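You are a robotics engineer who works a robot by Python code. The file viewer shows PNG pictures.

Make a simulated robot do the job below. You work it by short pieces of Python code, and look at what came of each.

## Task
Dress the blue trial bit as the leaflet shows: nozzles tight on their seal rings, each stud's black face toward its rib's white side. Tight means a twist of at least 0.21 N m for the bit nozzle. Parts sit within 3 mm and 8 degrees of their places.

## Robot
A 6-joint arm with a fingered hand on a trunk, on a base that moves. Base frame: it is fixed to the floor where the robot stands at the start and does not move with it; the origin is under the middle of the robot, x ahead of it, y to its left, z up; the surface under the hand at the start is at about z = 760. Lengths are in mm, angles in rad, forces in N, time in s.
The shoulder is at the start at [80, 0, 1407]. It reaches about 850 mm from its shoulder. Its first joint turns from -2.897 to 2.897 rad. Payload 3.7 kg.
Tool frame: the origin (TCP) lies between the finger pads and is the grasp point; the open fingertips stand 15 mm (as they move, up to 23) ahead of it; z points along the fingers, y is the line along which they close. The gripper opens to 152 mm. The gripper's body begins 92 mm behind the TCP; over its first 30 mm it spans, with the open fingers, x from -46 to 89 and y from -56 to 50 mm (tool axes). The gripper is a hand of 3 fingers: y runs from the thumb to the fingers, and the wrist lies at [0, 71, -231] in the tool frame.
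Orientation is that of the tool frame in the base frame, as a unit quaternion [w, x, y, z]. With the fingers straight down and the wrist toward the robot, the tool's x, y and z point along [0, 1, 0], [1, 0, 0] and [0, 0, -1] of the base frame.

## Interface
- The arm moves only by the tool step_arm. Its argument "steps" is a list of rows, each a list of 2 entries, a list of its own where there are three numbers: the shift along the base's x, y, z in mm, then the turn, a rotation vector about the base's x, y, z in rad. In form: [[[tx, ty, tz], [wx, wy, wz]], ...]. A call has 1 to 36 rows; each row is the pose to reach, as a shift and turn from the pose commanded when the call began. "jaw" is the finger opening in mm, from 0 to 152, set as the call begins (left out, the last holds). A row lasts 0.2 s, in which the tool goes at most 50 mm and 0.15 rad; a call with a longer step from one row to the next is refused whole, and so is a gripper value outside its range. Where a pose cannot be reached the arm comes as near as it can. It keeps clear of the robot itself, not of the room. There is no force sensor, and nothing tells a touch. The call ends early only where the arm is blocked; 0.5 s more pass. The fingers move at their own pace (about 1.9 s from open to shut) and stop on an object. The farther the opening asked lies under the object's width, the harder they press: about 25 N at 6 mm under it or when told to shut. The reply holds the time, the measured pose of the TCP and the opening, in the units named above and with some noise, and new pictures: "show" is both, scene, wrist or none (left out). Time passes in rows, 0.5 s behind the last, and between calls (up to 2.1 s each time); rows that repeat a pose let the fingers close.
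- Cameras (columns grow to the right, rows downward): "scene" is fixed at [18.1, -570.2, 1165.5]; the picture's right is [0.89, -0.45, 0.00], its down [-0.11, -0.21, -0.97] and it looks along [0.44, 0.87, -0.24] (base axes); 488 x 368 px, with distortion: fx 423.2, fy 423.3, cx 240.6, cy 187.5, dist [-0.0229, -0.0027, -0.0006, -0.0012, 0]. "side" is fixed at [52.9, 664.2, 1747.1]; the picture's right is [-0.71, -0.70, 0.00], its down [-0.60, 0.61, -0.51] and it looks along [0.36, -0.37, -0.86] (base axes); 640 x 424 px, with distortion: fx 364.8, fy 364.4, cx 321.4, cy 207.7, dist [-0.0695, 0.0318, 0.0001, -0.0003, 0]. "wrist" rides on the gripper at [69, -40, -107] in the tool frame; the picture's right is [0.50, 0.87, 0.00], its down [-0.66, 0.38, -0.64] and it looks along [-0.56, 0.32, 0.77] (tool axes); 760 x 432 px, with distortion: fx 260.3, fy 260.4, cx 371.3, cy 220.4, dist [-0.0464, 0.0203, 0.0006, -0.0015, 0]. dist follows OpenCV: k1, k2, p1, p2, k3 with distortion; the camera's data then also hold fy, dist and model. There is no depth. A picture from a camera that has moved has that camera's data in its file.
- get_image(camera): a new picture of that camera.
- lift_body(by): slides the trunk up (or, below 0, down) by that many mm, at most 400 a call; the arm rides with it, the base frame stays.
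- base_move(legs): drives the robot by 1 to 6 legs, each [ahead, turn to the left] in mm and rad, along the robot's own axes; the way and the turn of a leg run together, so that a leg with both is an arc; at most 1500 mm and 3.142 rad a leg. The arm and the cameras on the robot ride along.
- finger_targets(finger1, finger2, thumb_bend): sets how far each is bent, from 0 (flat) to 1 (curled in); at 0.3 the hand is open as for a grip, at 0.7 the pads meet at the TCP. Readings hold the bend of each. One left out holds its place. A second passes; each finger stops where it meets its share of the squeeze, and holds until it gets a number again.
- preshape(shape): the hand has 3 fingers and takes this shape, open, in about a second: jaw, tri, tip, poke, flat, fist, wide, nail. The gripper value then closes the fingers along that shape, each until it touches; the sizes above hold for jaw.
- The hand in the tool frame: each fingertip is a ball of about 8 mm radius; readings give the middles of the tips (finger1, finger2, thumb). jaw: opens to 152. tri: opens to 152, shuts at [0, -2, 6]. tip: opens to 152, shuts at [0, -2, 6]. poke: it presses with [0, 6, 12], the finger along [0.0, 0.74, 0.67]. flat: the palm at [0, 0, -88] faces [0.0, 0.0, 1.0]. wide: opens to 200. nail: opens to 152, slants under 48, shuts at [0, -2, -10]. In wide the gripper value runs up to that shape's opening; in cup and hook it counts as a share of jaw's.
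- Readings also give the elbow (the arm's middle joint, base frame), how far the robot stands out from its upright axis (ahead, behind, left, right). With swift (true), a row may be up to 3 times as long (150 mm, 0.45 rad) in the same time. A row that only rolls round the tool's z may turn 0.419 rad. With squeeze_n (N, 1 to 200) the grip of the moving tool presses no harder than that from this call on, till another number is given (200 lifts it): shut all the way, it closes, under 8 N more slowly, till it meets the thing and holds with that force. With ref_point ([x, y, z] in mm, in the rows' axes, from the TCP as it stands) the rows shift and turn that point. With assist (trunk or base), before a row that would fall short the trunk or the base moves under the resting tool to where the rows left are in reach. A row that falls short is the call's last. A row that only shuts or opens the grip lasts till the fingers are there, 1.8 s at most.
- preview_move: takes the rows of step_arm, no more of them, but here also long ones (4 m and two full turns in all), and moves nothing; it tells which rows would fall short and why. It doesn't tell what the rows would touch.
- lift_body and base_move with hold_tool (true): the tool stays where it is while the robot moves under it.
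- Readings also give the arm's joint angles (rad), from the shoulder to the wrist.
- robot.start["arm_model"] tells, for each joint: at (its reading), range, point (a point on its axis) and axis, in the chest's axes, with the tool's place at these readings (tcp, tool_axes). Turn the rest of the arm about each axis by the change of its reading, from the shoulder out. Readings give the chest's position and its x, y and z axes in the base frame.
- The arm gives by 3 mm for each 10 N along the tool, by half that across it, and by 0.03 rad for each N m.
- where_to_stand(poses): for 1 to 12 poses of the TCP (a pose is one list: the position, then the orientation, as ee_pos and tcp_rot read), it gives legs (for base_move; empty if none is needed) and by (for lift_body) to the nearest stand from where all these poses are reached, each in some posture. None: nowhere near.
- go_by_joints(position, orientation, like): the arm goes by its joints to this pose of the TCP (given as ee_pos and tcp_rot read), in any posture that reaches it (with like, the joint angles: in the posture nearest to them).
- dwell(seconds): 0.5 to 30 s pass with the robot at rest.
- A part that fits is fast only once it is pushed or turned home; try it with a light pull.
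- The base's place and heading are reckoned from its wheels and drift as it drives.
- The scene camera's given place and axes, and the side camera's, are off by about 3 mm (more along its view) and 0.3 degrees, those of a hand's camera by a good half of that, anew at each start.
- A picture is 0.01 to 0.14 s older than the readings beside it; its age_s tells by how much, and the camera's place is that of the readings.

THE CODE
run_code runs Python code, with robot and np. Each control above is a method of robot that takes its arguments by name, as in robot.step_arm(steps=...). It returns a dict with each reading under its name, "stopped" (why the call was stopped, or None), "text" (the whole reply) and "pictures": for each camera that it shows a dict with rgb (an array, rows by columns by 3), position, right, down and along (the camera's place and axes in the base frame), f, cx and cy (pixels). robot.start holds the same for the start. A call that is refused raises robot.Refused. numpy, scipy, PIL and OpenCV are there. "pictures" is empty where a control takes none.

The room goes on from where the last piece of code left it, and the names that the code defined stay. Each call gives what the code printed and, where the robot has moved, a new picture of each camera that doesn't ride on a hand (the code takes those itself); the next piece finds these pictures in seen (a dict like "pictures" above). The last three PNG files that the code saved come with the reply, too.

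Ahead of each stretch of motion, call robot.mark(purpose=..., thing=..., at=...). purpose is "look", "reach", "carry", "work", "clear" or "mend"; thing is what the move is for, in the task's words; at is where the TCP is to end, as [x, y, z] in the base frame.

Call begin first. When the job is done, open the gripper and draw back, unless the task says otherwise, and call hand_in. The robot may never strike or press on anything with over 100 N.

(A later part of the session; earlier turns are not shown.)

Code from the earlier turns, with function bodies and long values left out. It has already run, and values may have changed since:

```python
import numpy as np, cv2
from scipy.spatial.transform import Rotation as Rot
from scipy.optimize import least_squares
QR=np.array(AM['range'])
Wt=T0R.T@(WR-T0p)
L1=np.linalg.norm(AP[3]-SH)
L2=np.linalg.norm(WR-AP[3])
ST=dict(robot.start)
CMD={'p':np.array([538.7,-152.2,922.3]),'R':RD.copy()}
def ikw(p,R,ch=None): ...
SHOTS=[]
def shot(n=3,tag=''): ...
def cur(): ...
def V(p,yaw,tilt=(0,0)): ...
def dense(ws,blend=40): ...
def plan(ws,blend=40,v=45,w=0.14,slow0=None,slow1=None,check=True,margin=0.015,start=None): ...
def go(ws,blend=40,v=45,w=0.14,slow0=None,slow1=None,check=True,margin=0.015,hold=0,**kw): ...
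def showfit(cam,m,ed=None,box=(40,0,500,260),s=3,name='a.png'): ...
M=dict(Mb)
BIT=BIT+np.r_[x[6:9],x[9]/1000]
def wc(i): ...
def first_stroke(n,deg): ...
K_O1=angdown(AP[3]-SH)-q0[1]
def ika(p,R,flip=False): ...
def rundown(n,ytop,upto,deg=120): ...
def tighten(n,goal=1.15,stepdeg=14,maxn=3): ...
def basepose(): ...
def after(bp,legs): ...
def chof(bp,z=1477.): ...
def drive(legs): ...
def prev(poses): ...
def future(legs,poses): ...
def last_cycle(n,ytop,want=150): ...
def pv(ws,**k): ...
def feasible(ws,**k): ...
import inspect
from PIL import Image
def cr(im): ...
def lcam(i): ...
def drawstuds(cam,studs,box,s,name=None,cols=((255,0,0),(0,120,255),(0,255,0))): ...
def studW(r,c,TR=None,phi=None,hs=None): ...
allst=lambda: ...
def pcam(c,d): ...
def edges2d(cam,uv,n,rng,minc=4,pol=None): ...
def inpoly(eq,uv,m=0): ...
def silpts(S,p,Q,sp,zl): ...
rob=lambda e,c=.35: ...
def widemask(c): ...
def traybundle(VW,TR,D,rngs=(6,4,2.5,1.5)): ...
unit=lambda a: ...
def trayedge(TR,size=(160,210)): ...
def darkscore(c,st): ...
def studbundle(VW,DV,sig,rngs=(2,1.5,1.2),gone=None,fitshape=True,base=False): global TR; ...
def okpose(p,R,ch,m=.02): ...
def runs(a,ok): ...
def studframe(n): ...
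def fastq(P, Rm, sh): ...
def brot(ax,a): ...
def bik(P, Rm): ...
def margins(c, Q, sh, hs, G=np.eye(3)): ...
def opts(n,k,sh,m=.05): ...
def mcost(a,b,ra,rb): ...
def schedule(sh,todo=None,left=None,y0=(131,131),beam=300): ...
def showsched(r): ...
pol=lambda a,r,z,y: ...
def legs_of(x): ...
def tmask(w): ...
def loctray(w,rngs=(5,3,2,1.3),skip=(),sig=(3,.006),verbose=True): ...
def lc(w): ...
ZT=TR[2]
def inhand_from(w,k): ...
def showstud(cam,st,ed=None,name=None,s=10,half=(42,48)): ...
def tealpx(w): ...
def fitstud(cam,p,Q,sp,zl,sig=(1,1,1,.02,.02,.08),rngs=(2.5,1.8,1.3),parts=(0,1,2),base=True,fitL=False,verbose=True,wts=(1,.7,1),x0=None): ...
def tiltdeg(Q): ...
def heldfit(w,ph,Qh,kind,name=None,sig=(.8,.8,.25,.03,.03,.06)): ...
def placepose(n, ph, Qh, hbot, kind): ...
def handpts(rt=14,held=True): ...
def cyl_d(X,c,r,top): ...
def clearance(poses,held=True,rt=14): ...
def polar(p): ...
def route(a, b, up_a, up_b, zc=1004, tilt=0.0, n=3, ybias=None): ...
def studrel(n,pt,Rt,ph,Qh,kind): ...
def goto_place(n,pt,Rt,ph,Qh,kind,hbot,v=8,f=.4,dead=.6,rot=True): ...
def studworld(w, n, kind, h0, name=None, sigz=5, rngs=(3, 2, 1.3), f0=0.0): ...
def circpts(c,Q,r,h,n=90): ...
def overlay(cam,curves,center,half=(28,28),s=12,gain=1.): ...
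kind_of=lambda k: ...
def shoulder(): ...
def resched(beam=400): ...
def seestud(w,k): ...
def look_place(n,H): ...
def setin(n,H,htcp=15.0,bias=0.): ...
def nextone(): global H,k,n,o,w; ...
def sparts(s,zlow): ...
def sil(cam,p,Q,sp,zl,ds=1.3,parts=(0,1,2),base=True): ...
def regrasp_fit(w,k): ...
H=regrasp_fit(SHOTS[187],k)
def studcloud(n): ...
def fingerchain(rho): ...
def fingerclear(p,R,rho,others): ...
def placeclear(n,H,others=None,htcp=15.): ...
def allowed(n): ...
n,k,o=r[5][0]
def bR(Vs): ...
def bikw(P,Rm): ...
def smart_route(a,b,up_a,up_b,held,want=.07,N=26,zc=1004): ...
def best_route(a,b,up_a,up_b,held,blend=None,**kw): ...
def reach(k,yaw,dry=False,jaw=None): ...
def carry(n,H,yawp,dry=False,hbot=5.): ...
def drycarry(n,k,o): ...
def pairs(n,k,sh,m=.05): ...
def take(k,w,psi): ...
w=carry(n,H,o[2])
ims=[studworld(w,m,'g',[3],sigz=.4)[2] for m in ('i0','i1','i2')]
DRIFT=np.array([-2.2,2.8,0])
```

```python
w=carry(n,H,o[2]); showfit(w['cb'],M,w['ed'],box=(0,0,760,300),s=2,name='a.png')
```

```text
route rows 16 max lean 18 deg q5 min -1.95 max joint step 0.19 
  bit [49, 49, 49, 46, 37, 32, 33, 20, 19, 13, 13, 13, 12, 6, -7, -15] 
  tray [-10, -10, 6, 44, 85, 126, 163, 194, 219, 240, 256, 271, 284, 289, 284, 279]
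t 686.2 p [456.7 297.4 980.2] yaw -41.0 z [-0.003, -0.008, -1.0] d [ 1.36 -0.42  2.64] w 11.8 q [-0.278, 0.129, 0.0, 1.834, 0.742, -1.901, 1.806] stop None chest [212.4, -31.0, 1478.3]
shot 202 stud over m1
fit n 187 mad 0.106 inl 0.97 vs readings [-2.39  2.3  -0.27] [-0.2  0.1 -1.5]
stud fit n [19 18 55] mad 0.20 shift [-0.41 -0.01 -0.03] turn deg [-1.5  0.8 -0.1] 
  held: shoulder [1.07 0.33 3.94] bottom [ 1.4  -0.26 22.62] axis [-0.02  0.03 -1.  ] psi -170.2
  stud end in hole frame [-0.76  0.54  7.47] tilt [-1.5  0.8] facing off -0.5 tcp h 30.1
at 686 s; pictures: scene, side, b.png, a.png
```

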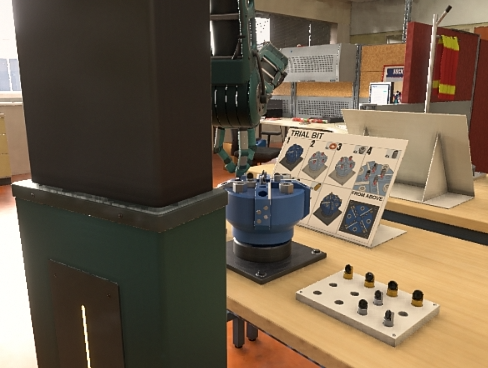

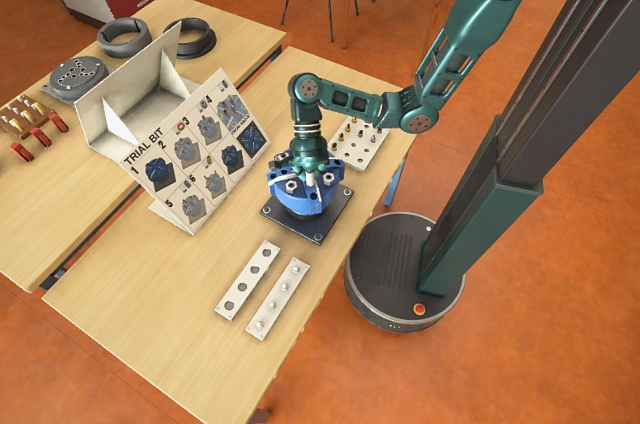

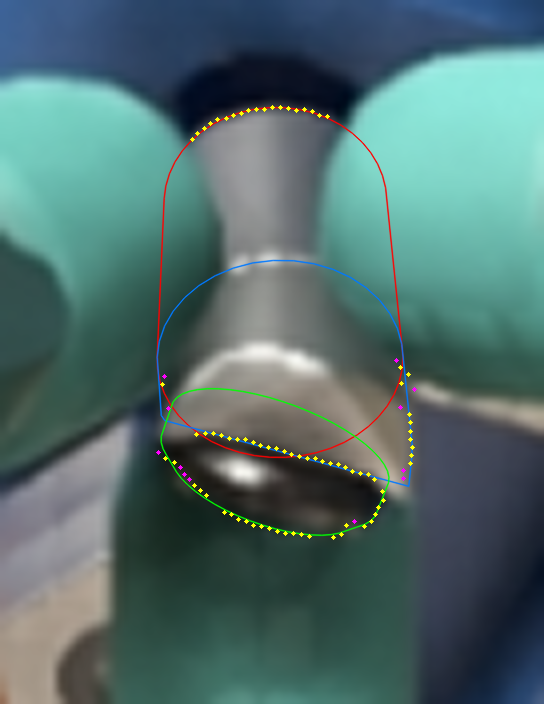

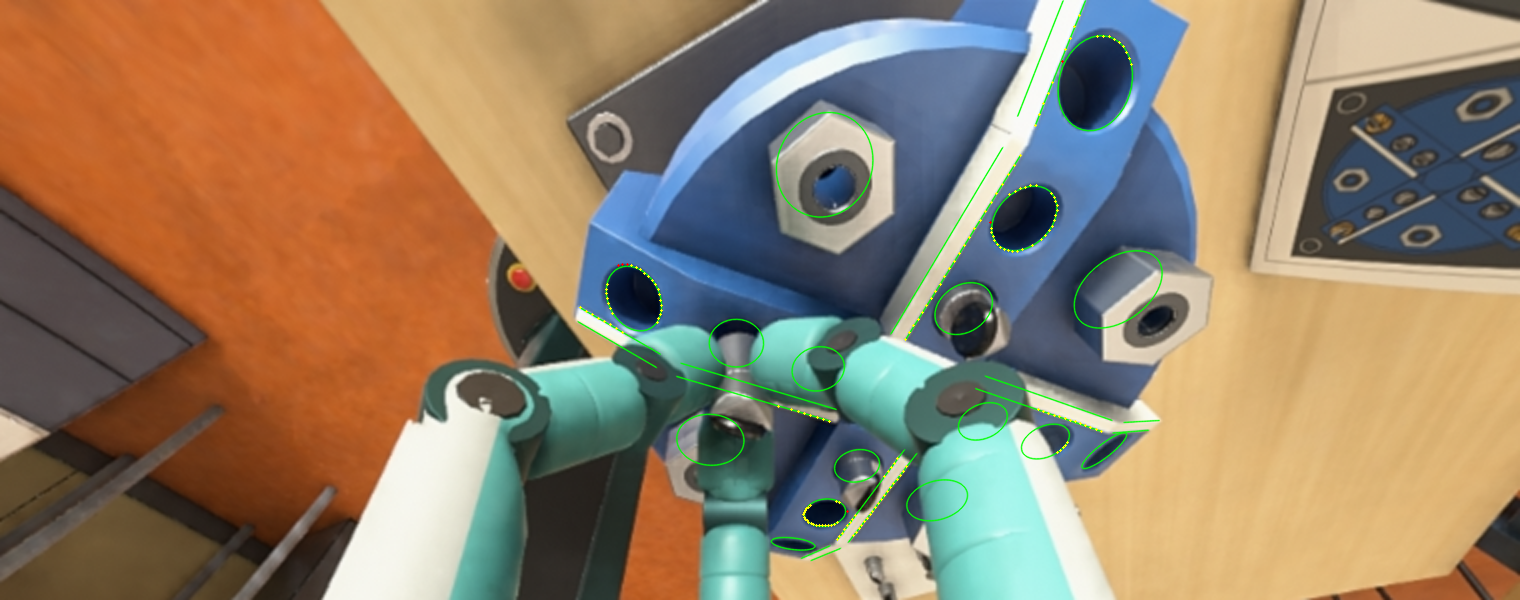

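```python
setin(n,H,bias=-1.5)
ims=[studworld(SHOTS[-1],m,'g',[3],sigz=.4)[2] for m in ('i0','i2')]; Image.fromarray(np.hstack(ims)).save('a.png')
```

```text
t 687.9 p [454.4 298.1 965.5] yaw -41.8 z [0.013, -0.034, -0.999] d [-0.14  0.15  3.02] w 11.1 q [-0.302, 0.124, 0.0, 1.785, 0.698, -1.847, 1.798] stop None chest [212.7, -33.0, 1477.9]
shot 203 stud in m1
fit n 175 mad 0.100 inl 0.97 vs readings [-1.04  1.64 -0.88] [ 1.1 -0.3 -2.2]
  stud end in hole frame [-0.07 -0.4  -8.31] tilt [0.  0.1] facing off 0.1 tcp h 14.3
  m1: shoulder 10.27 over the mouth, side [ 0.09 -0.24] facing off 0.1 tilt [0.5 0.2] score 47/67
t 689.1 p [454.2 299.  963.5] yaw -41.7 z [0.012, -0.032, -0.999] d [-0.34  1.05  1.02] w 22.7 q [-0.302, 0.122, 0.0, 1.785, 0.7, -1.847, 1.796] stop None chest [212.0, -30.2, 1477.1]
tips [[15.9, 9.0, 5.5], [-16.9, 9.5, 5.8], [-0.2, -18.8, 6.0]] [0.65, 0.64, 0.64]
shot 204 stud let go m1
fit n 143 mad 0.109 inl 0.94 vs readings [-1.39  2.87  0.72] [-0.7  0.4 -1.7]
  m1: shoulder 3.89 over the mouth, side [-0.04  0.12] facing off 1.2 tilt [-0.1 -0.1] score 60/76
  i0: shoulder 2.99 over the mouth, side [0.06 0.13] facing off 3.5 tilt [-0.2  0.1] score 34/56
  i2: shoulder 3.45 over the mouth, side [0.18 0.05] facing off 2.0 tilt [-0.1  0.4] score 53/66
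at 689 s; pictures: scene, side, c.png, a.png
```

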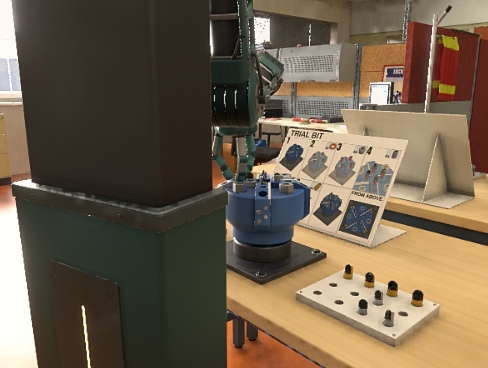

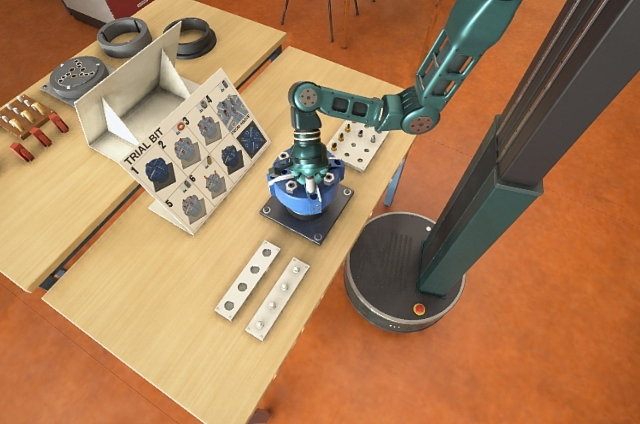

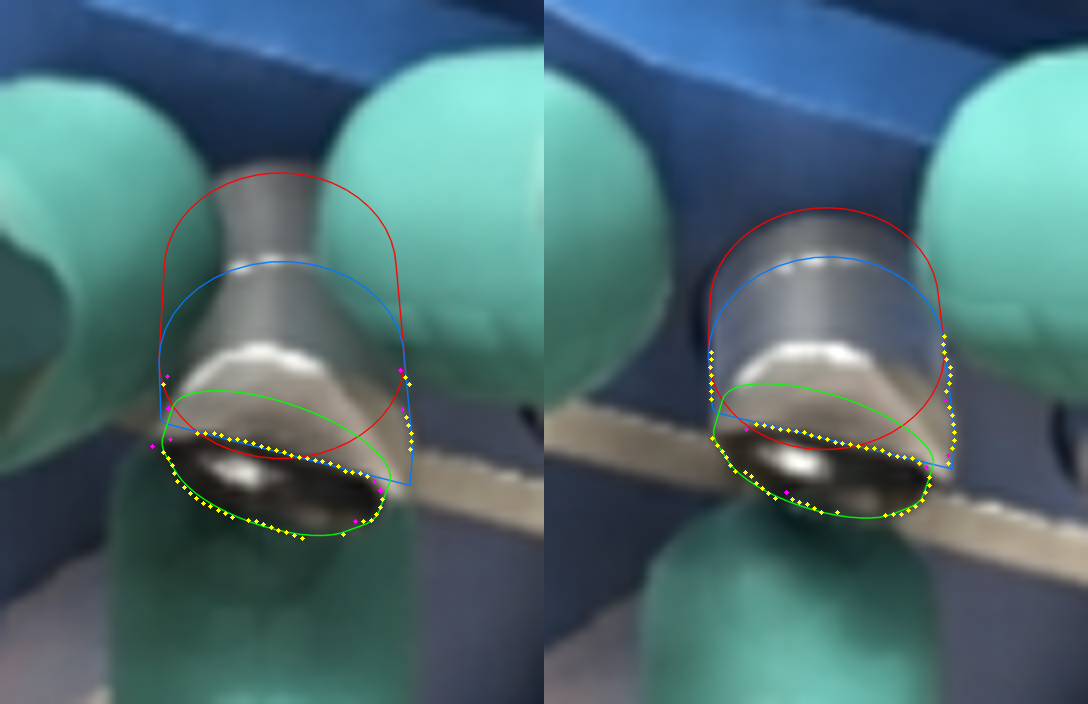

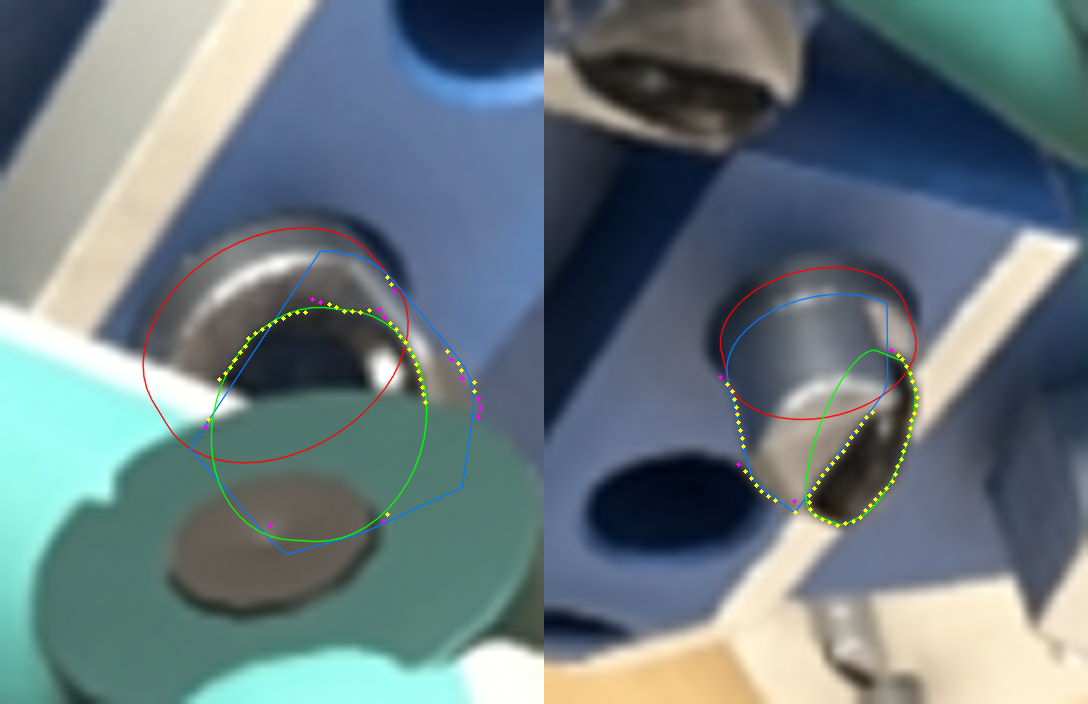

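```python
setin.__defaults__=(15.8,-1.5); ws=nextone()
```

```text
m3 (0, 3) psi 210 yaw 10 -> -91 rel 36 -> -130 margin 0.08
Traceback (most recent call last):
  File "code139", line 4, in nextone
    w=reach(k,o[1]); H=take(k,w,o[0]); return carry(n,H,o[2],dry=True)
  File "code145", line 24, in reach
    kw=dict(slow0=(24,13),slow1=(20,18)); ws,poses=best_route(a,b,up,[0,0,35],False,**kw)
                                                   ~~~~~~~~~~^^^^^^^^^^^^^^^^^^^^^^^^^^^^
  File "code145", line 19, in best_route
    ws=smart_route(a,b,up_a,up_b,held); poses,_=plan(ws,blend=30,margin=.02,**kw); cl=clearance(poses,held,14 if held else 21)
                                                ~~~~^^^^^^^^^^^^^^^^^^^^^^^^^^^^^
  File "code12", line 34, in plan
    assert q is not None and inlim(q,margin),('limit',p,yawof(R),q)
           ^^^^^^^^^^^^^^^^^^^^^^^^^^^^^^^^^
AssertionError: ('limit', array([527.63, -96.72, 879.65]), np.float64(9.681731562711091), array([ 0.9 , -0.06,  0.  ,  1.72, -0.28, -2.02, -0.58]))
at 689 s; pictures: none, as the robot has not moved
```

```python
HK=(14,52)
def smart_route(a,b,up_a,up_b,held,want=.07,N=34,zc=1004,J=5):
    ws=route(a,b,up_a,up_b,zc=zc)
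    D=dense([np.r_[x[:3],0,0,0] for x in [a]+ws],[14,70,70,18])[:,:3]; sl=np.r_[0,np.cumsum(np.linalg.norm(np.diff(D,axis=0),axis=1))]
    s0=np.linalg.norm(up_a)*.72; s1=sl[-1]-(np.linalg.norm(up_b)*.72 if held else 8); u=np.linspace(0,1,N); us=u-np.sin(2*np.pi*u)/(2*np.pi)*.45
    P=np.c_[[np.interp(s0+(s1-s0)*us,sl,D[:,i]) for i in range(3)]].T
    e=us-np.sin(2*np.pi*us)/(2*np.pi)*.4; Bs=np.array([np.sin(np.pi*u*j)*np.abs(np.sin(np.pi*u))**.3 for j in range(1,J+1)]); Bs[:,[0,-1]]=0; Ph,rh=handpts(14 if held else 21,held)
    def mk(x): return np.c_[P,a[3]+(b[3]-a[3])*e+57.3*x[:J]@Bs,a[4:]+(b[4:]-a[4:])*e[:,None]+(x[J:].reshape(2,J)@Bs).T]
    def F(x):
        Vs=mk(x); Rm=bR(Vs); q,mg=bikw(P,Rm); w_=P+Rm@Wt-shoulder(); over=np.maximum(0,np.linalg.norm(w_,axis=1)-(L1+L2-4))
        m=np.minimum(q-QR[:,0],QR[:,1]-q)[:,[1,3,4,5,6]]; wa=np.minimum(want,np.minimum(m[0]+u[:,None]*.3,m[-1]+(1-u[:,None])*.3))
        X=(P[:,None]+DRIFT+np.einsum('nij,kj->nki',Rm,Ph)).reshape(-1,3); cl=(np.minimum(cyl_d(X,BIT,80,969),cyl_d(X,BIT,115,962)).reshape(N,-1)-rh).min(1); cw=np.minimum(12,np.minimum(cl[0]+u*120,cl[-1]+(1-u)*120))
        dr=Rot.from_matrix(Rm[1:]@Rm[:-1].transpose(0,2,1)).as_rotvec()/np.sqrt(np.diff(us)*N)[:,None]
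        return np.r_[dr.ravel()*6,(Vs[:,4:]-(a[4:]+(b[4:]-a[4:])*e[:,None])).ravel()*.4,np.maximum(0,wa-m).ravel()*60,over*.5,np.maximum(0,cw-cl)*.3,np.diff(q[:,[4,6]],axis=0).ravel()*1.]
    r=least_squares(F,np.zeros(3*J),max_nfev=60); return list(mk(r.x))+[b]
def dryall(r):
    a=cur(); up=-CMD['R'][:,2]*42
    for nn,kk,oo in r[5]:
        print(nn,kk); b=V(np.r_[studW(*kk)[0][:2],ZT+47]-DRIFT,oo[1])
        try: best_route(a,b,up,[0,0,35],False,slow0=(24,13),slow1=(20,18),start=a)
        except AssertionError as ex: print('  REACH FAILS',ex)
        try: ws,_=drycarry(nn,kk,oo); a=ws[-1].copy(); z=studframe(nn)[1][:,2]; a[:3]-=z*12; up=z*42
        except AssertionError as ex: print('  CARRY FAILS',ex)
r=resched(); dryall(r)
```

```text
cost 1610
m3 (0, 3) psi 215 yaw 15 -> -86  rel 41 -> -125  margin 0.05
m0 (1, 2) psi 95 yaw -90 -> -116  rel -78 -> -166  margin 0.13
m2 (0, 2) psi 325 yaw -177 -> -66  rel -159 -> -112  margin 0.16
o0 (2, 1) psi 100 yaw -67 -> -111  rel -66 -> -162  margin 0.16
o2 (2, 3) psi 330 yaw -172 -> -61  rel -156 -> -106  margin 0.25
o1 (2, 2) psi 85 yaw -71 -> -36  rel -63 -> -100  margin 0.14
o3 (2, 0) psi 220 yaw 35 -> -81  rel 26 -> -116  margin 0.05
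m3 (0, 3)
  route rows 19 max lean 36 deg q5 min -1.97 max joint step 0.34 
  bit [-7, 6, 20, 20, 19, 19, 20, 39, 73, 75, 94, 120, 148, 170, 178, 179, 178, 177, 176] 
  tray [274, 283, 288, 271, 241, 217, 198, 179, 155, 138, 120, 96, 70, 48, 34, 26, 21, 13, 3]
  route rows 22 max lean 34 deg q5 min -1.95 max joint step 0.26 
  bit [176, 176, 176, 174, 167, 152, 132, 110, 90, 72, 62, 65, 48, 35, 31, 27, 20, 15, 13, 7, -6, -15] 
  tray [-10, -10, 2, 14, 26, 42, 59, 78, 96, 114, 130, 142, 152, 162, 173, 185, 201, 221, 234, 238, 230, 225]
m0 (1, 2)
  route rows 14 max lean 1 deg q5 min -1.93 max joint step 0.17 
  bit [-4, 8, 24, 26, 32, 34, 47, 60, 81, 106, 126, 135, 136, 136] 
  tray [223, 232, 240, 223, 203, 184, 166, 147, 122, 90, 56, 29, 12, 3]
  route rows 16 max lean 5 deg q5 min -1.83 max joint step 0.21 
  bit [143, 143, 141, 126, 105, 79, 58, 44, 29, 20, 13, 13, 13, 7, -6, -15] 
  tray [-10, -10, 8, 45, 83, 114, 139, 160, 183, 206, 232, 261, 284, 292, 285, 279]
m2 (0, 2)
  route rows 16 max lean 0 deg q5 min -1.43 max joint step 0.17 
  bit [-4, 8, 25, 26, 26, 26, 31, 40, 64, 87, 107, 129, 146, 153, 152, 152] 
  tray [274, 283, 289, 267, 242, 220, 200, 182, 166, 148, 123, 91, 56, 30, 12, 3]
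  route rows 19 max lean 0 deg q5 min -1.87 max joint step 0.14 
  bit [158, 158, 157, 149, 140, 134, 121, 97, 76, 60, 47, 37, 29, 20, 20, 13, 8, -6, -15] 
  tray [-10, -10, 7, 30, 53, 77, 98, 116, 132, 144, 158, 173, 188, 204, 219, 232, 237, 230, 224]
o0 (2, 1)
  route rows 13 max lean 9 deg q5 min -1.94 max joint step 0.24 
  bit [-4, 8, 25, 26, 31, 31, 36, 41, 60, 77, 85, 86, 86] 
  tray [222, 231, 239, 221, 201, 180, 156, 129, 94, 57, 30, 12, 3]
  route rows 18 max lean 44 deg q5 min -1.94 max joint step 0.44 
  bit [93, 93, 91, 78, 61, 41, 31, 25, 20, 17, 9, 8, 6, 10, 9, 4, -8, -17] 
  tray [-10, -10, 9, 48, 87, 120, 144, 166, 190, 215, 241, 271, 300, 313, 321, 323, 315, 309]
o2 (2, 3)
  route rows 17 max lean 25 deg q5 min -1.55 max joint step 0.24 
  bit [-5, 2, 14, 16, 15, 18, 23, 27, 45, 67, 91, 121, 150, 175, 188, 189, 189] 
  tray [305, 315, 319, 296, 264, 235, 212, 191, 174, 158, 143, 122, 93, 59, 32, 13, 3]
  route rows 20 max lean 25 deg q5 min -1.82 max joint step 0.12 
  bit [196, 196, 195, 189, 180, 170, 161, 145, 122, 100, 82, 66, 53, 42, 28, 16, 10, 3, -9, -17] 
  tray [-10, -10, 5, 27, 47, 69, 89, 106, 120, 131, 140, 149, 161, 174, 187, 196, 200, 199, 191, 186]
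o1 (2, 2)
  route rows 13 max lean 25 deg q5 min -1.94 max joint step 0.27 
  bit [-5, 2, 20, 29, 35, 46, 56, 75, 101, 123, 134, 135, 135] 
  tray [181, 190, 199, 190, 174, 156, 140, 118, 89, 56, 30, 12, 3]
  route rows 19 max lean 39 deg q5 min -1.93 max joint step 0.30 
  bit [142, 142, 140, 114, 95, 75, 50, 29, 15, 15, 18, 10, 8, 7, 5, 10, 5, -8, -17] 
  tray [-10, -10, 6, 33, 72, 106, 128, 145, 160, 179, 199, 222, 249, 276, 304, 317, 319, 312, 305]
o3 (2, 0)
  route rows 23 max lean 39 deg q5 min -1.97 max joint step 0.23 
  bit [-5, 2, 13, 15, 14, 14, 14, 13, 16, 16, 23, 45, 28, 19, 25, 36, 39, 40, 37, 34, 32, 29, 28] 
  tray [301, 310, 316, 302, 278, 249, 227, 213, 203, 191, 172, 144, 117, 94, 73, 54, 39, 29, 23, 19, 16, 11, 3]
  route rows 26 max lean 30 deg q5 min -1.95 max joint step 0.21 
  bit [28, 28, 32, 38, 42, 40, 31, 20, 13, 14, 22, 36, 31, 19, 19, 23, 29, 31, 32, 27, 21, 14, 9, 3, -8, -17] 
  tray [-10, -10, 1, 8, 16, 26, 37, 47, 58, 70, 83, 97, 111, 125, 137, 149, 160, 170, 179, 188, 196, 203, 211, 210, 203, 198]
at 689 s; pictures: none, as the robot has not moved
```

```python
n,k,o=r[5][0]; ws=reach(k,o[1],dry=True); w=reach(k,o[1]); H=take(k,w,o[0]); ws=carry(n,H,o[2],dry=True)
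```

```text
route rows 19 max lean 36 deg q5 min -1.97 max joint step 0.34 
  bit [-7, 6, 20, 20, 19, 19, 20, 39, 73, 75, 94, 120, 148, 170, 178, 179, 178, 177, 176] 
  tray [274, 283, 288, 271, 241, 217, 198, 179, 155, 138, 120, 96, 70, 48, 34, 26, 21, 13, 3]
would fall short: row 8, 9, 10, 11, 12, 13, 14, 15, 16, 17, 18, 19 (row 8: the arm would meet the robot's body; short by 13.0 mm and 0.035 rad; another posture of the arm reaches the last pose; with assist the robot looks for a place from which the rows are in reach)
  route rows 19 max lean 36 deg q5 min -1.97 max joint step 0.34 
  bit [-7, 6, 20, 20, 19, 19, 20, 39, 73, 75, 94, 120, 148, 170, 178, 179, 178, 177, 176] 
  tray [274, 283, 288, 271, 241, 217, 198, 179, 155, 138, 120, 96, 70, 48, 34, 26, 21, 13, 3]
!! clock: 691.2
ee_pos: [489.4, 112.6, 997.4]
tcp_rot: [0.148, 0.82, 0.5, 0.236]
grip_width: 22.5
shape: jaw
bend: [0.64, 0.64, 0.64]
fingertips: [[16.8, 10.0, 6.0], [-16.9, 9.5, 5.8], [0.0, -20.1, 5.7]]
joint angles: [0.058, -0.391, 0.0, 2.393, 0.311, -1.913, 0.99]
elbow: [195.6, -34.0, 1148.2]
out of reach, approached as far as the arm can: row 8 (row 8: the arm would meet the robot's body; short by 11.0 mm and 0.035 rad)
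joints allow a turn about the tool's z of: [0.0, -0.175]
trunk travel left (down, up): [-838.0, 2.0]
robot x, y, heading: [211.5, -33.3, 0.54]
stands out: [352.0, 268.0, 304.0, 304.0]
chest position: [212.8, -30.7, 1477.5]
chest axes: [[0.8586, 0.5126, -0.0006], [-0.5126, 0.8586, -0.0001], [0.0005, 0.0004, 1.0]]
Traceback (most recent call last):
  File "code154", line 1, in <module>
    n,k,o=r[5][0]; ws=reach(k,o[1],dry=True); w=reach(k,o[1]); H=take(k,w,o[0]); ws=carry(n,H,o[2],dry=True)
                                                ~~~~~^^^^^^^^
  File "code145", line 27, in reach
    go(ws,blend=30,margin=.02,**kw); w=shot(3,'over stud %s'%(k,)); pt,Rt=loctray(w); return w
    ~~^^^^^^^^^^^^^^^^^^^^^^^^^^^^^
  File "code12", line 40, in go
    r=run(poses+[poses[-1]]*hold,**kw); CMD['yaw']=end[3]; brief(); return r
  File "code8", line 53, in run
    print('!!',r['text']); CMD['p'],CMD['R']=meas(); raise RuntimeError('stopped')
                                                     ^^^^^^^^^^^^^^^^^^^^^^^^^^^^^
RuntimeError: stopped
at 691 s; pictures: scene, side
```

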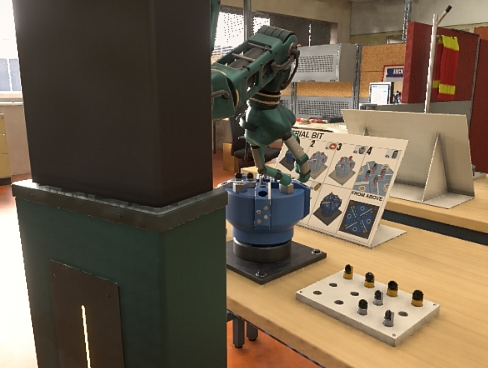

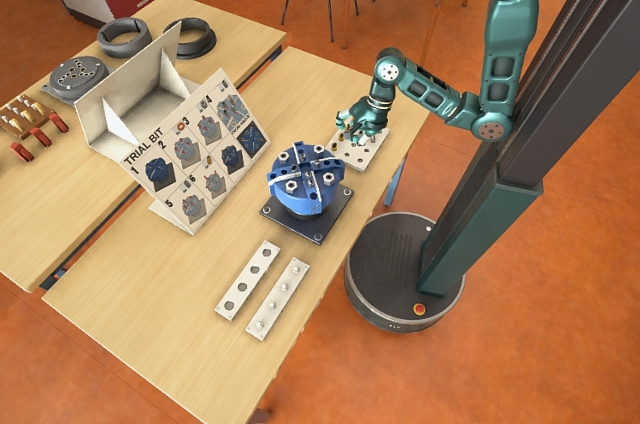

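```python
def elbowx(q): return 79.9+L1*np.sin(q[:,1]+K_O1)*np.cos(q[:,0])
print(elbowx(np.array([ST['joint angles']])))
def smart_route(a,b,up_a,up_b,held,want=.07,N=34,zc=1004,J=5,way=None):
    ws=route(a,b,up_a,up_b,zc=zc) if way is None else way
    D=dense([np.r_[x[:3],0,0,0] for x in [a]+ws],[14,70,70,18] if way is None else 60)[:,:3]; sl=np.r_[0,np.cumsum(np.linalg.norm(np.diff(D,axis=0),axis=1))]
    s0=np.linalg.norm(up_a)*.72; s1=sl[-1]-(np.linalg.norm(up_b)*.72 if held else 8); u=np.linspace(0,1,N); us=u-np.sin(2*np.pi*u)/(2*np.pi)*.45
    P0=np.c_[[np.interp(s0+(s1-s0)*us,sl,D[:,i]) for i in range(3)]].T; rad=P0-shoulder(); rad[:,2]=0; rad/=np.linalg.norm(rad,axis=1,keepdims=True)
    e=us-np.sin(2*np.pi*us)/(2*np.pi)*.4; Bs=np.array([np.sin(np.pi*u*j)*np.abs(np.sin(np.pi*u))**.3 for j in range(1,J+1)]); Bs[:,[0,-1]]=0; Ph,rh=handpts(14 if held else 21,held)
    Bp=np.array([np.sin(np.pi*us)**2,np.sin(np.pi*us)**2*np.cos(np.pi*us)])
    def mk(x): return np.c_[P0+rad*(100*x[3*J:]@Bp)[:,None],a[3]+(b[3]-a[3])*e+57.3*x[:J]@Bs,a[4:]+(b[4:]-a[4:])*e[:,None]+(x[J:3*J].reshape(2,J)@Bs).T]
    def F(x):
        Vs=mk(x); P=Vs[:,:3]; Rm=bR(Vs); q,mg=bikw(P,Rm); w_=P+Rm@Wt-shoulder(); over=np.maximum(0,np.linalg.norm(w_,axis=1)-(L1+L2-4))
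        m=np.minimum(q-QR[:,0],QR[:,1]-q)[:,[1,3,4,5,6]]; wa=np.minimum(want,np.minimum(m[0]+u[:,None]*.3,m[-1]+(1-u[:,None])*.3))
        X=(P[:,None]+DRIFT+np.einsum('nij,kj->nki',Rm,Ph)).reshape(-1,3); cl=(np.minimum(cyl_d(X,BIT,80,969),cyl_d(X,BIT,115,962)).reshape(N,-1)-rh).min(1); cw=np.minimum(12,np.minimum(cl[0]+u*120,cl[-1]+(1-u)*120))
        dr=Rot.from_matrix(Rm[1:]@Rm[:-1].transpose(0,2,1)).as_rotvec()/np.sqrt(np.diff(us)*N)[:,None]; ex=elbowx(q); ew=np.minimum(14,np.minimum(ex[0]+u*200,ex[-1]+(1-u)*200))
        return np.r_[dr.ravel()*6,(Vs[:,4:]-(a[4:]+(b[4:]-a[4:])*e[:,None])).ravel()*.4,np.maximum(0,wa-m).ravel()*60,over*.5,np.maximum(0,cw-cl)*.3,np.diff(q[:,[4,6]],axis=0).ravel()*1.,np.maximum(0,ew-ex)*.3,x[3*J:]*1.5]
    r=least_squares(F,np.zeros(3*J+2),max_nfev=80); return list(mk(r.x))[(1 if np.linalg.norm(up_a)==0 else 0):]+[b]
def best_route(a,b,up_a,up_b,held,way=None,**kw):
    ws=smart_route(a,b,up_a,up_b,held,way=way); poses,_=plan(ws,blend=30,margin=.02,**kw); cl=clearance(poses,held,14 if held else 21)
    Q_=np.array([ikw(*x) for x in poses]); print('  route rows',len(poses),'max lean %.0f deg'%np.degrees(np.linalg.norm(np.array(ws)[:,4:],axis=1).max()),'q5 min %.2f'%Q_[:,5].min(),'joint step %.2f'%np.abs(np.diff(Q_,axis=0)).max(),'elbow %.0f'%elbowx(Q_).min(),'max x %.0f'%max(p[0] for p,R in poses),'\n  bit',cl[:,0].round().astype(int).tolist(),'\n  tray',cl[:,1].round().astype(int).tolist())
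    if 'start' not in kw:
        t=prev(poses[:36]); assert t.startswith('every row is in reach'),t
    return ws,poses
CMD['yaw']=-20; a=cur(); print(a); b=V(np.r_[studW(*k)[0][:2],ZT+47]-DRIFT,o[1])
mid=a.copy(); mid[:3]=[545,-30,935]
ws,poses=best_route(a,b,[0,0,0],[0,0,35],False,way=[mid,b+[0,0,35,0,0,0],b],slow1=(20,18)); print(np.round(ws[::3],2))
```

```text
[-17.64]
[489.4  112.6  997.4  -27.25  -0.01  -0.56]
  route rows 16 max lean 35 deg q5 min -1.97 joint step 0.33 elbow -13 max x 556 
  bit [30, 30, 26, 37, 42, 41, 57, 87, 117, 145, 166, 174, 176, 176, 176, 176] 
  tray [183, 178, 169, 149, 136, 124, 108, 89, 71, 53, 37, 27, 22, 18, 12, 3]
[[ 491.19  108.32  995.51  -29.18   -0.06   -0.56]
 [ 498.49   94.79  989.29  -37.02   -0.26   -0.53]
 [ 510.68   77.83  981.29  -38.64   -0.33   -0.52]
 [ 528.85   54.64  970.8   -32.12   -0.26   -0.55]
 [ 547.97   23.45  957.89  -22.37   -0.19   -0.58]
 [ 556.52  -12.49  941.3   -13.78   -0.16   -0.58]
 [ 551.34  -45.55  920.09   -6.44   -0.13   -0.52]
 [ 541.73  -71.93  897.22    1.3    -0.06   -0.44]
 [ 535.07  -91.91  875.92    9.     -0.02   -0.37]
 [ 532.08 -105.33  857.29   13.93   -0.01   -0.27]
 [ 530.83 -112.16  841.07   14.86   -0.01   -0.1 ]
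 [ 530.67 -113.08  822.97   14.61    0.      0.  ]]
at 691 s; pictures: scene, side
```

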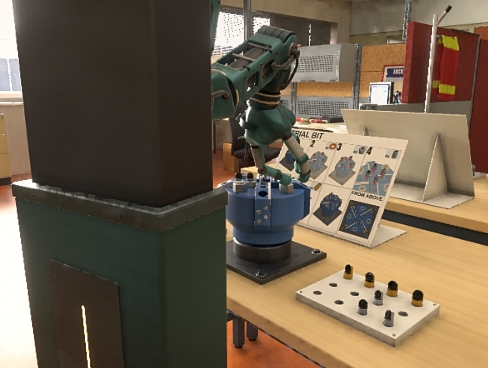

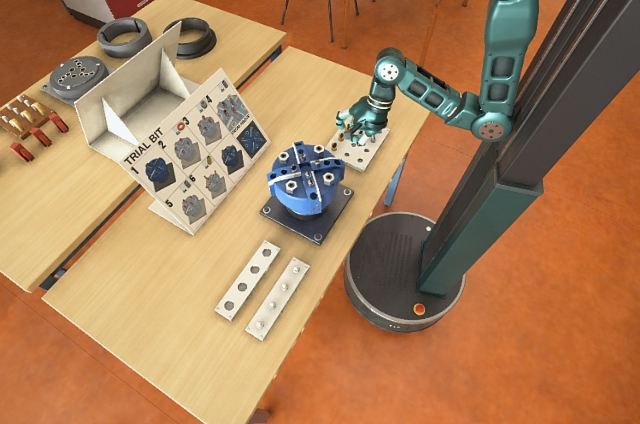

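```python
exec(inspect.getsource(smart_route).replace('ex[0]+u*200,ex[-1]+(1-u)*200','ex[0]+us*70,ex[-1]+(1-us)*70'))
mid[:3]=[565,10,955]
ws,poses=best_route(a,b,[0,0,0],[0,0,35],False,way=[mid,b+[0,0,35,0,0,0],b],slow1=(20,18)); print(np.round(ws[::4],2))
robot.mark(purpose='mend',thing='grey stud',at=[float(x) for x in b[:3].round()])
go(ws,blend=30,margin=.02,slow1=(20,18)); w=shot(3,'over stud %s'%(k,)); pt,Rt=loctray(w)
robot.mark(purpose='reach',thing='grey stud',at=[float(x) for x in np.r_[b[:2],ZT+15].round()])
H=take(k,w,o[0]); ws=carry(n,H,o[2],dry=True)
```

```text
route rows 13 max lean 36 deg q5 min -1.97 joint step 0.29 elbow -13 max x 556 
  bit [35, 48, 56, 56, 75, 106, 140, 166, 176, 177, 177, 177, 176] 
  tray [176, 158, 140, 123, 102, 80, 57, 38, 27, 22, 18, 12, 3]
[[ 492.33  108.64  995.76  -26.68   -0.01   -0.57]
 [ 505.96   90.67  988.29  -24.31   -0.04   -0.58]
 [ 525.82   65.13  977.67  -20.73   -0.04   -0.61]
 [ 549.1    28.87  961.23  -12.41   -0.02   -0.63]
 [ 556.41  -15.85  933.85   -2.66   -0.01   -0.58]
 [ 546.01  -56.35  902.6     4.48   -0.01   -0.46]
 [ 537.13  -88.38  875.54   11.66    0.     -0.36]
 [ 532.16 -107.39  852.07   15.91    0.01   -0.21]
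 [ 530.67 -113.08  830.97   14.61    0.      0.  ]]
t 694.2 p [ 530.6 -114.4  823.9] yaw 14.5 z [0.006, -0.002, -1.0] d [-0.07 -1.32  0.93] w 22.5 q [0.862, 0.15, 0.0, 1.206, -0.386, -1.937, -0.607] stop None chest [212.6, -32.1, 1477.1]
shot 205 over stud (0, 3)
tray fit n 481 mad 0.19 inl 0.82 vs readings [-2.26  1.98  0.03] [-2.2  2.2 -4.2]
stud fit n [16 34 71] mad 0.20 shift [ 0.01  0.16 -0.02] turn deg [ 0.1  0.  -0.4] 
  facing 159.3
t 695.4 p [ 530.8 -111.4  792.8] yaw 14.5 z [0.006, -0.002, -1.0] d [-0.21 -0.06  2.4 ] w 22.5 q [0.855, 0.201, 0.0, 1.002, -0.365, -1.796, -0.541] stop None chest [212.4, -31.9, 1477.1]
shot 206 at stud (0, 3)
tray fit n 477 mad 0.22 inl 0.76 vs readings [-2.94  2.36 -1.05] [-1.5  2.4 -3.9]
  tcp over tray [ 0.41  0.52 15.55]
stud fit n [23 47 85] mad 0.20 shift [-0.02  0.03 -0.01] turn deg [-0.   0.   2.2] 
  facing 161.5
t 696.3 p [ 530.6 -112.4  792.7] yaw 14.5 z [0.006, -0.002, -1.0] d [-0.41 -1.06  2.3 ] w 11.7 q [0.857, 0.201, 0.0, 1.002, -0.365, -1.796, -0.543] stop None chest [212.2, -31.9, 1477.1]
tips [[12.4, 6.3, 5.6], [-12.9, 8.4, 6.1], [0.1, -11.2, 5.6]] [0.67, 0.67, 0.67]
shot 207 gripped (0, 3)
tray fit n 439 mad 0.25 inl 0.78 vs readings [-2.38  1.82 -0.43] [-2.7  2.1 -4.6]
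stud fit n [ 0 48 79] mad 0.30 shift [ 0.47 -0.32 -0.01] turn deg [ 0.1 -0.2 -0.6] 
  in hand [0.25 0.22 4.5 ] [-0.01  0.01 -1.  ]
  route rows 22 max lean 33 deg q5 min -1.95 joint step 0.26 elbow 15 max x 556 
  bit [175, 175, 174, 172, 165, 150, 129, 108, 88, 71, 62, 65, 48, 35, 32, 28, 20, 15, 13, 7, -6, -15] 
  tray [-11, -10, 2, 13, 26, 41, 59, 77, 95, 113, 129, 142, 152, 162, 172, 185, 201, 220, 234, 238, 231, 225]
every row is in reach {14: (6.5, 7.0), 17: (7.1, 7.5), 18.5: (7.4, 7.7), 20: (7.7, 8.0)}
at 696 s; pictures: scene, side, a.png
```

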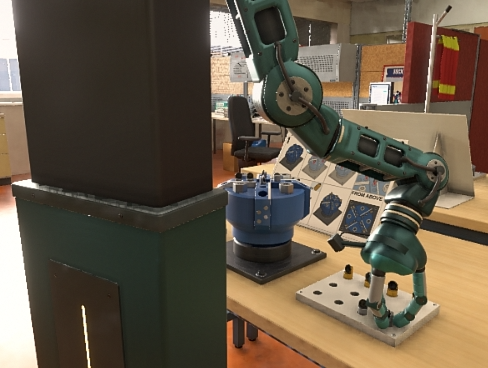

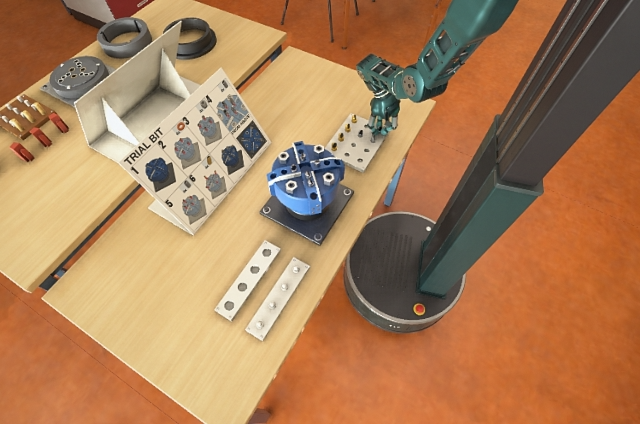

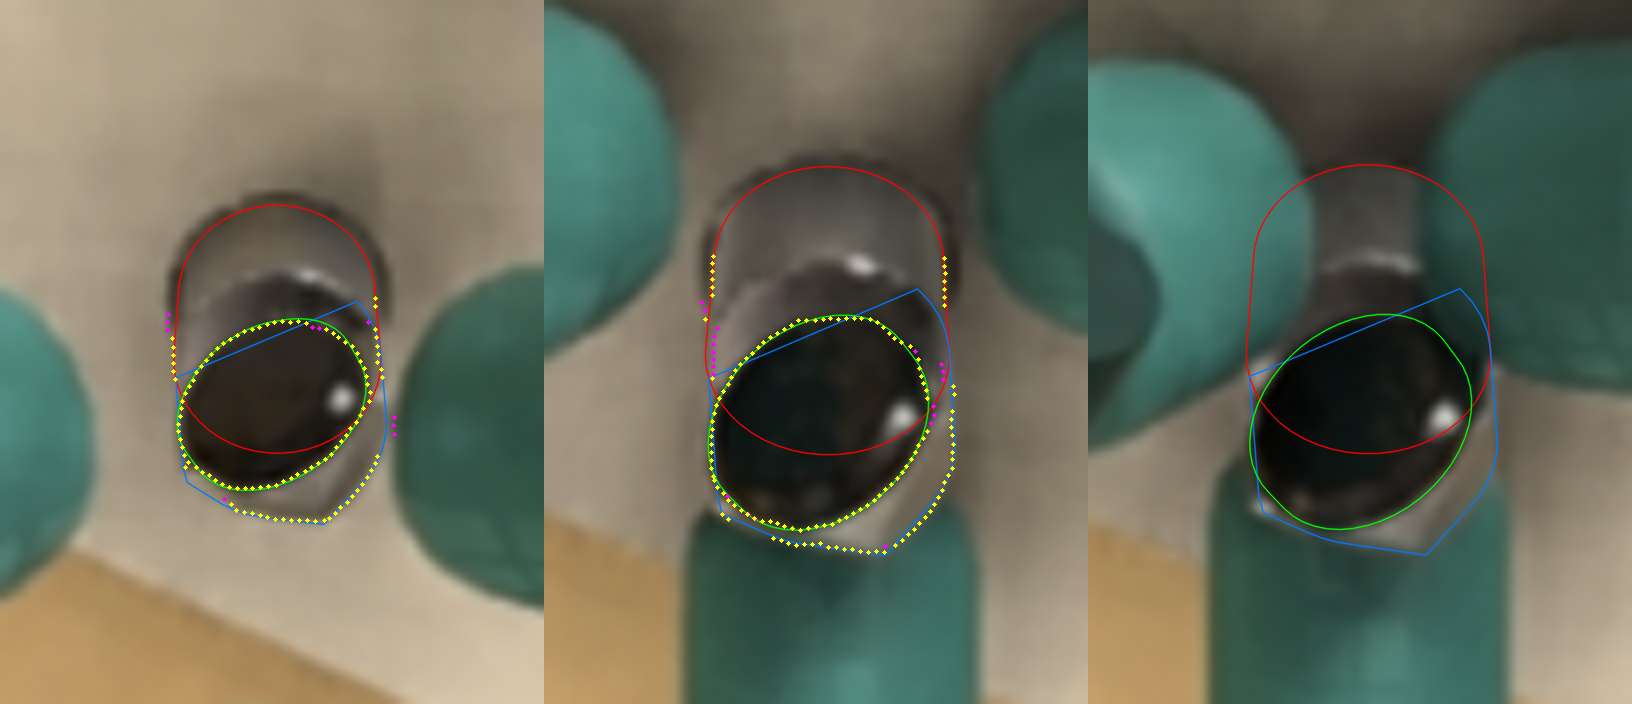

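```python
w=carry(n,H,o[2]); showfit(w['cb'],M,w['ed'],box=(0,0,760,300),s=2,name='a.png')
```

```text
route rows 22 max lean 33 deg q5 min -1.95 joint step 0.26 elbow 15 max x 556 
  bit [175, 175, 174, 172, 165, 150, 129, 108, 88, 71, 62, 65, 48, 35, 32, 28, 20, 15, 13, 7, -6, -15] 
  tray [-11, -10, 2, 13, 26, 41, 59, 77, 95, 113, 129, 142, 152, 162, 172, 185, 201, 220, 234, 238, 231, 225]
t 701.2 p [557.1 236.  980.7] yaw -87.1 z [-0.006, -0.008, -1.0] d [ 1.55 -2.99  2.55] w 11.8 q [0.028, 0.093, 0.0, 1.883, 0.611, -1.62, 2.178] stop None chest [212.6, -31.7, 1477.1]
shot 208 stud over m3
fit n 174 mad 0.117 inl 0.98 vs readings [-3.73  2.63 -0.34] [-1.7  0.5 -2.3]
stud fit n [15 47 72] mad 0.26 shift [-0.69  0.19  0.15] turn deg [ 1.6  1.6 -1.9] 
  held: shoulder [-0.28  0.69  4.35] bottom [-0.91  0.69 23.04] axis [ 0.03 -0.   -1.  ] psi 54.8
  stud end in hole frame [-4.72 -0.7   7.51] tilt [1.6 1.8] facing off -1.8 tcp h 30.5
at 701 s; pictures: scene, side, b.png, a.png
```

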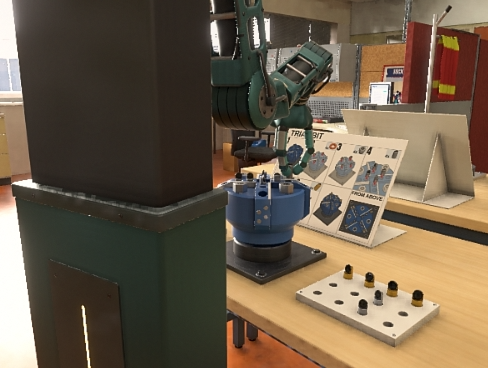

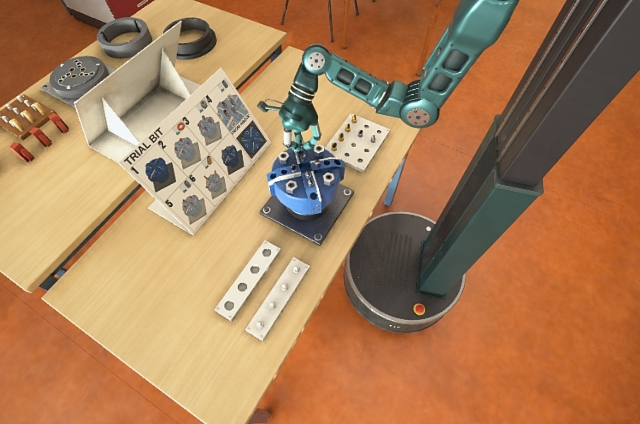

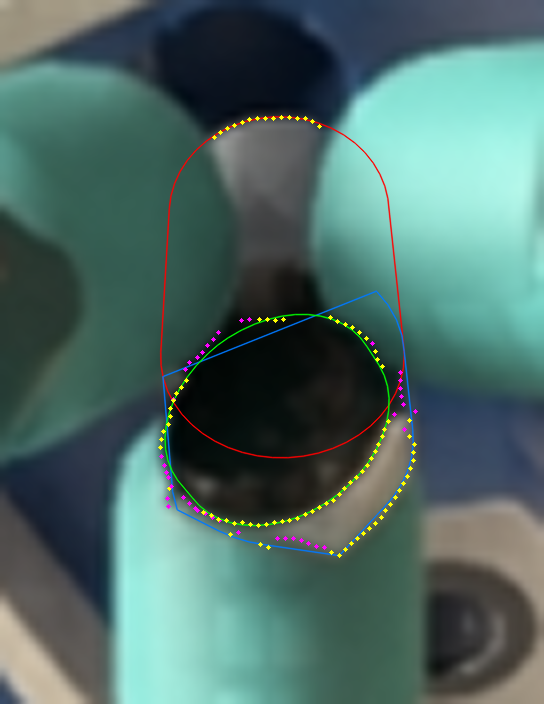

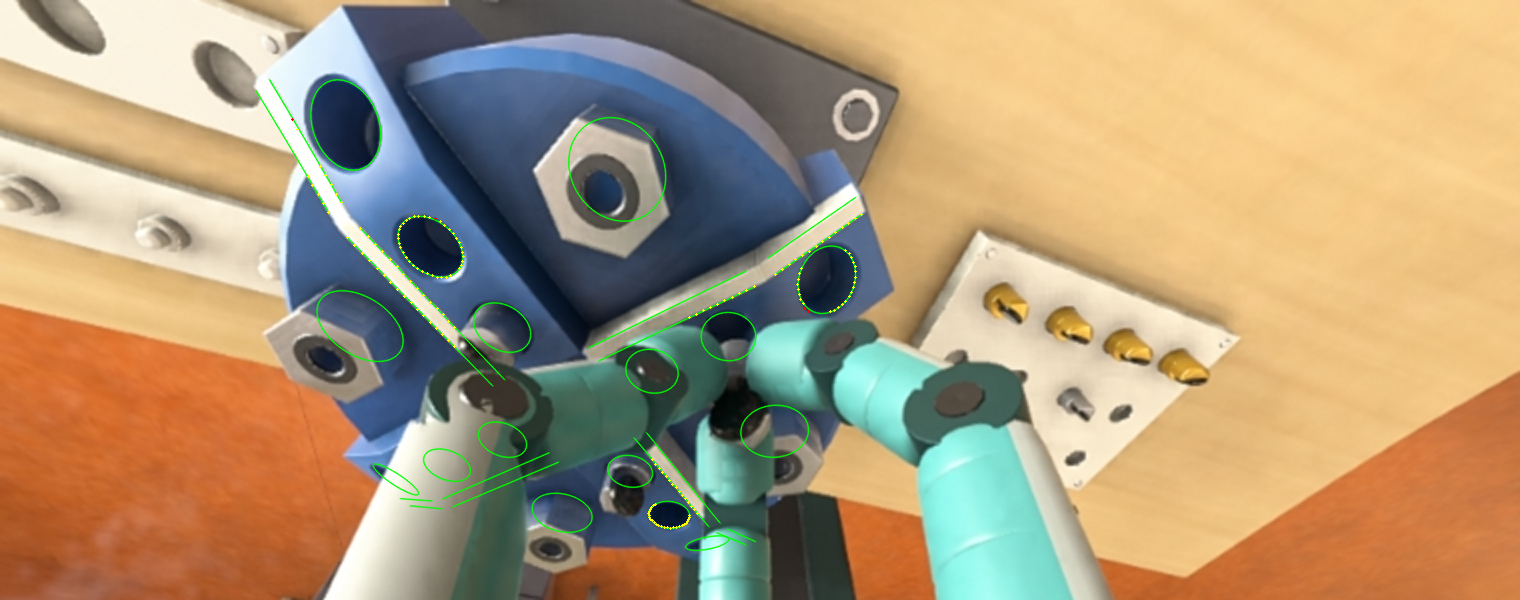

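```python
setin(n,H)
ims=[studworld(SHOTS[-1],m,'g',[3],sigz=.4)[2] for m in ('i0','i2')]; Image.fromarray(np.hstack(ims)).save('a.png')
```

```text
t 702.3 p [557.7 239.7 974.7] yaw -87.1 z [0.038, 0.003, -0.999] d [ 1.41 -2.84  2.23] w 11.6 q [0.007, 0.072, 0.0, 1.885, 0.59, -1.56, 2.154] stop None chest [212.4, -31.7, 1477.1]
shot 209 mouth m3
fit n 159 mad 0.119 inl 0.96 vs readings [-2.6   2.59 -0.19] [-2.5  0.9 -3. ]
  stud end in hole frame [0.68 0.04 1.28] tilt [-0.2 -0. ] facing off -0.3 tcp h 24.3
t 703.6 p [557.3 239.7 964.3] yaw -86.7 z [0.036, 0.001, -0.999] d [ 1.14 -2.52  0.35] w 11.5 q [0.007, 0.063, 0.0, 1.859, 0.593, -1.536, 2.128] stop None chest [212.7, -32.0, 1477.1]
shot 210 stud in m3
fit n 146 mad 0.112 inl 0.96 vs readings [-3.48  2.87  0.99] [-1.1 -0.  -1.9]
  stud end in hole frame [ 0.06  0.6  -7.73] tilt [-0.2 -0. ] facing off 0.2 tcp h 15.3
  m3: shoulder 11.26 over the mouth, side [0.28 0.43] facing off -0.3 tilt [-0.6  0.3] score 64/112
t 704.8 p [557.1 239.9 963.9] yaw -86.7 z [0.036, 0.001, -0.999] d [ 0.94 -2.32 -0.05] w 22.1 q [0.007, 0.063, 0.0, 1.857, 0.595, -1.534, 2.128] stop None chest [212.2, -31.8, 1477.1]
tips [[16.5, 9.4, 5.8], [-17.5, 10.2, 6.0], [0.4, -17.9, 6.1]] [0.65, 0.65, 0.64]
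shot 211 stud let go m3
fit n 149 mad 0.106 inl 0.95 vs readings [-3.43  2.89  1.09] [-1.  -0.1 -1.6]
  m3: shoulder 3.54 over the mouth, side [-0.14 -0.31] facing off -5.3 tilt [0.5 0.2] score 91/127
  i0: shoulder 2.85 over the mouth, side [-0.04 -0.01] facing off -0.5 tilt [ 0.  -0.1] score 6/16
  i2: shoulder 3.26 over the mouth, side [ 0.05 -0.08] facing off 0.5 tilt [0.2 0.3] score 61/83
at 705 s; pictures: scene, side, c.png, a.png
```

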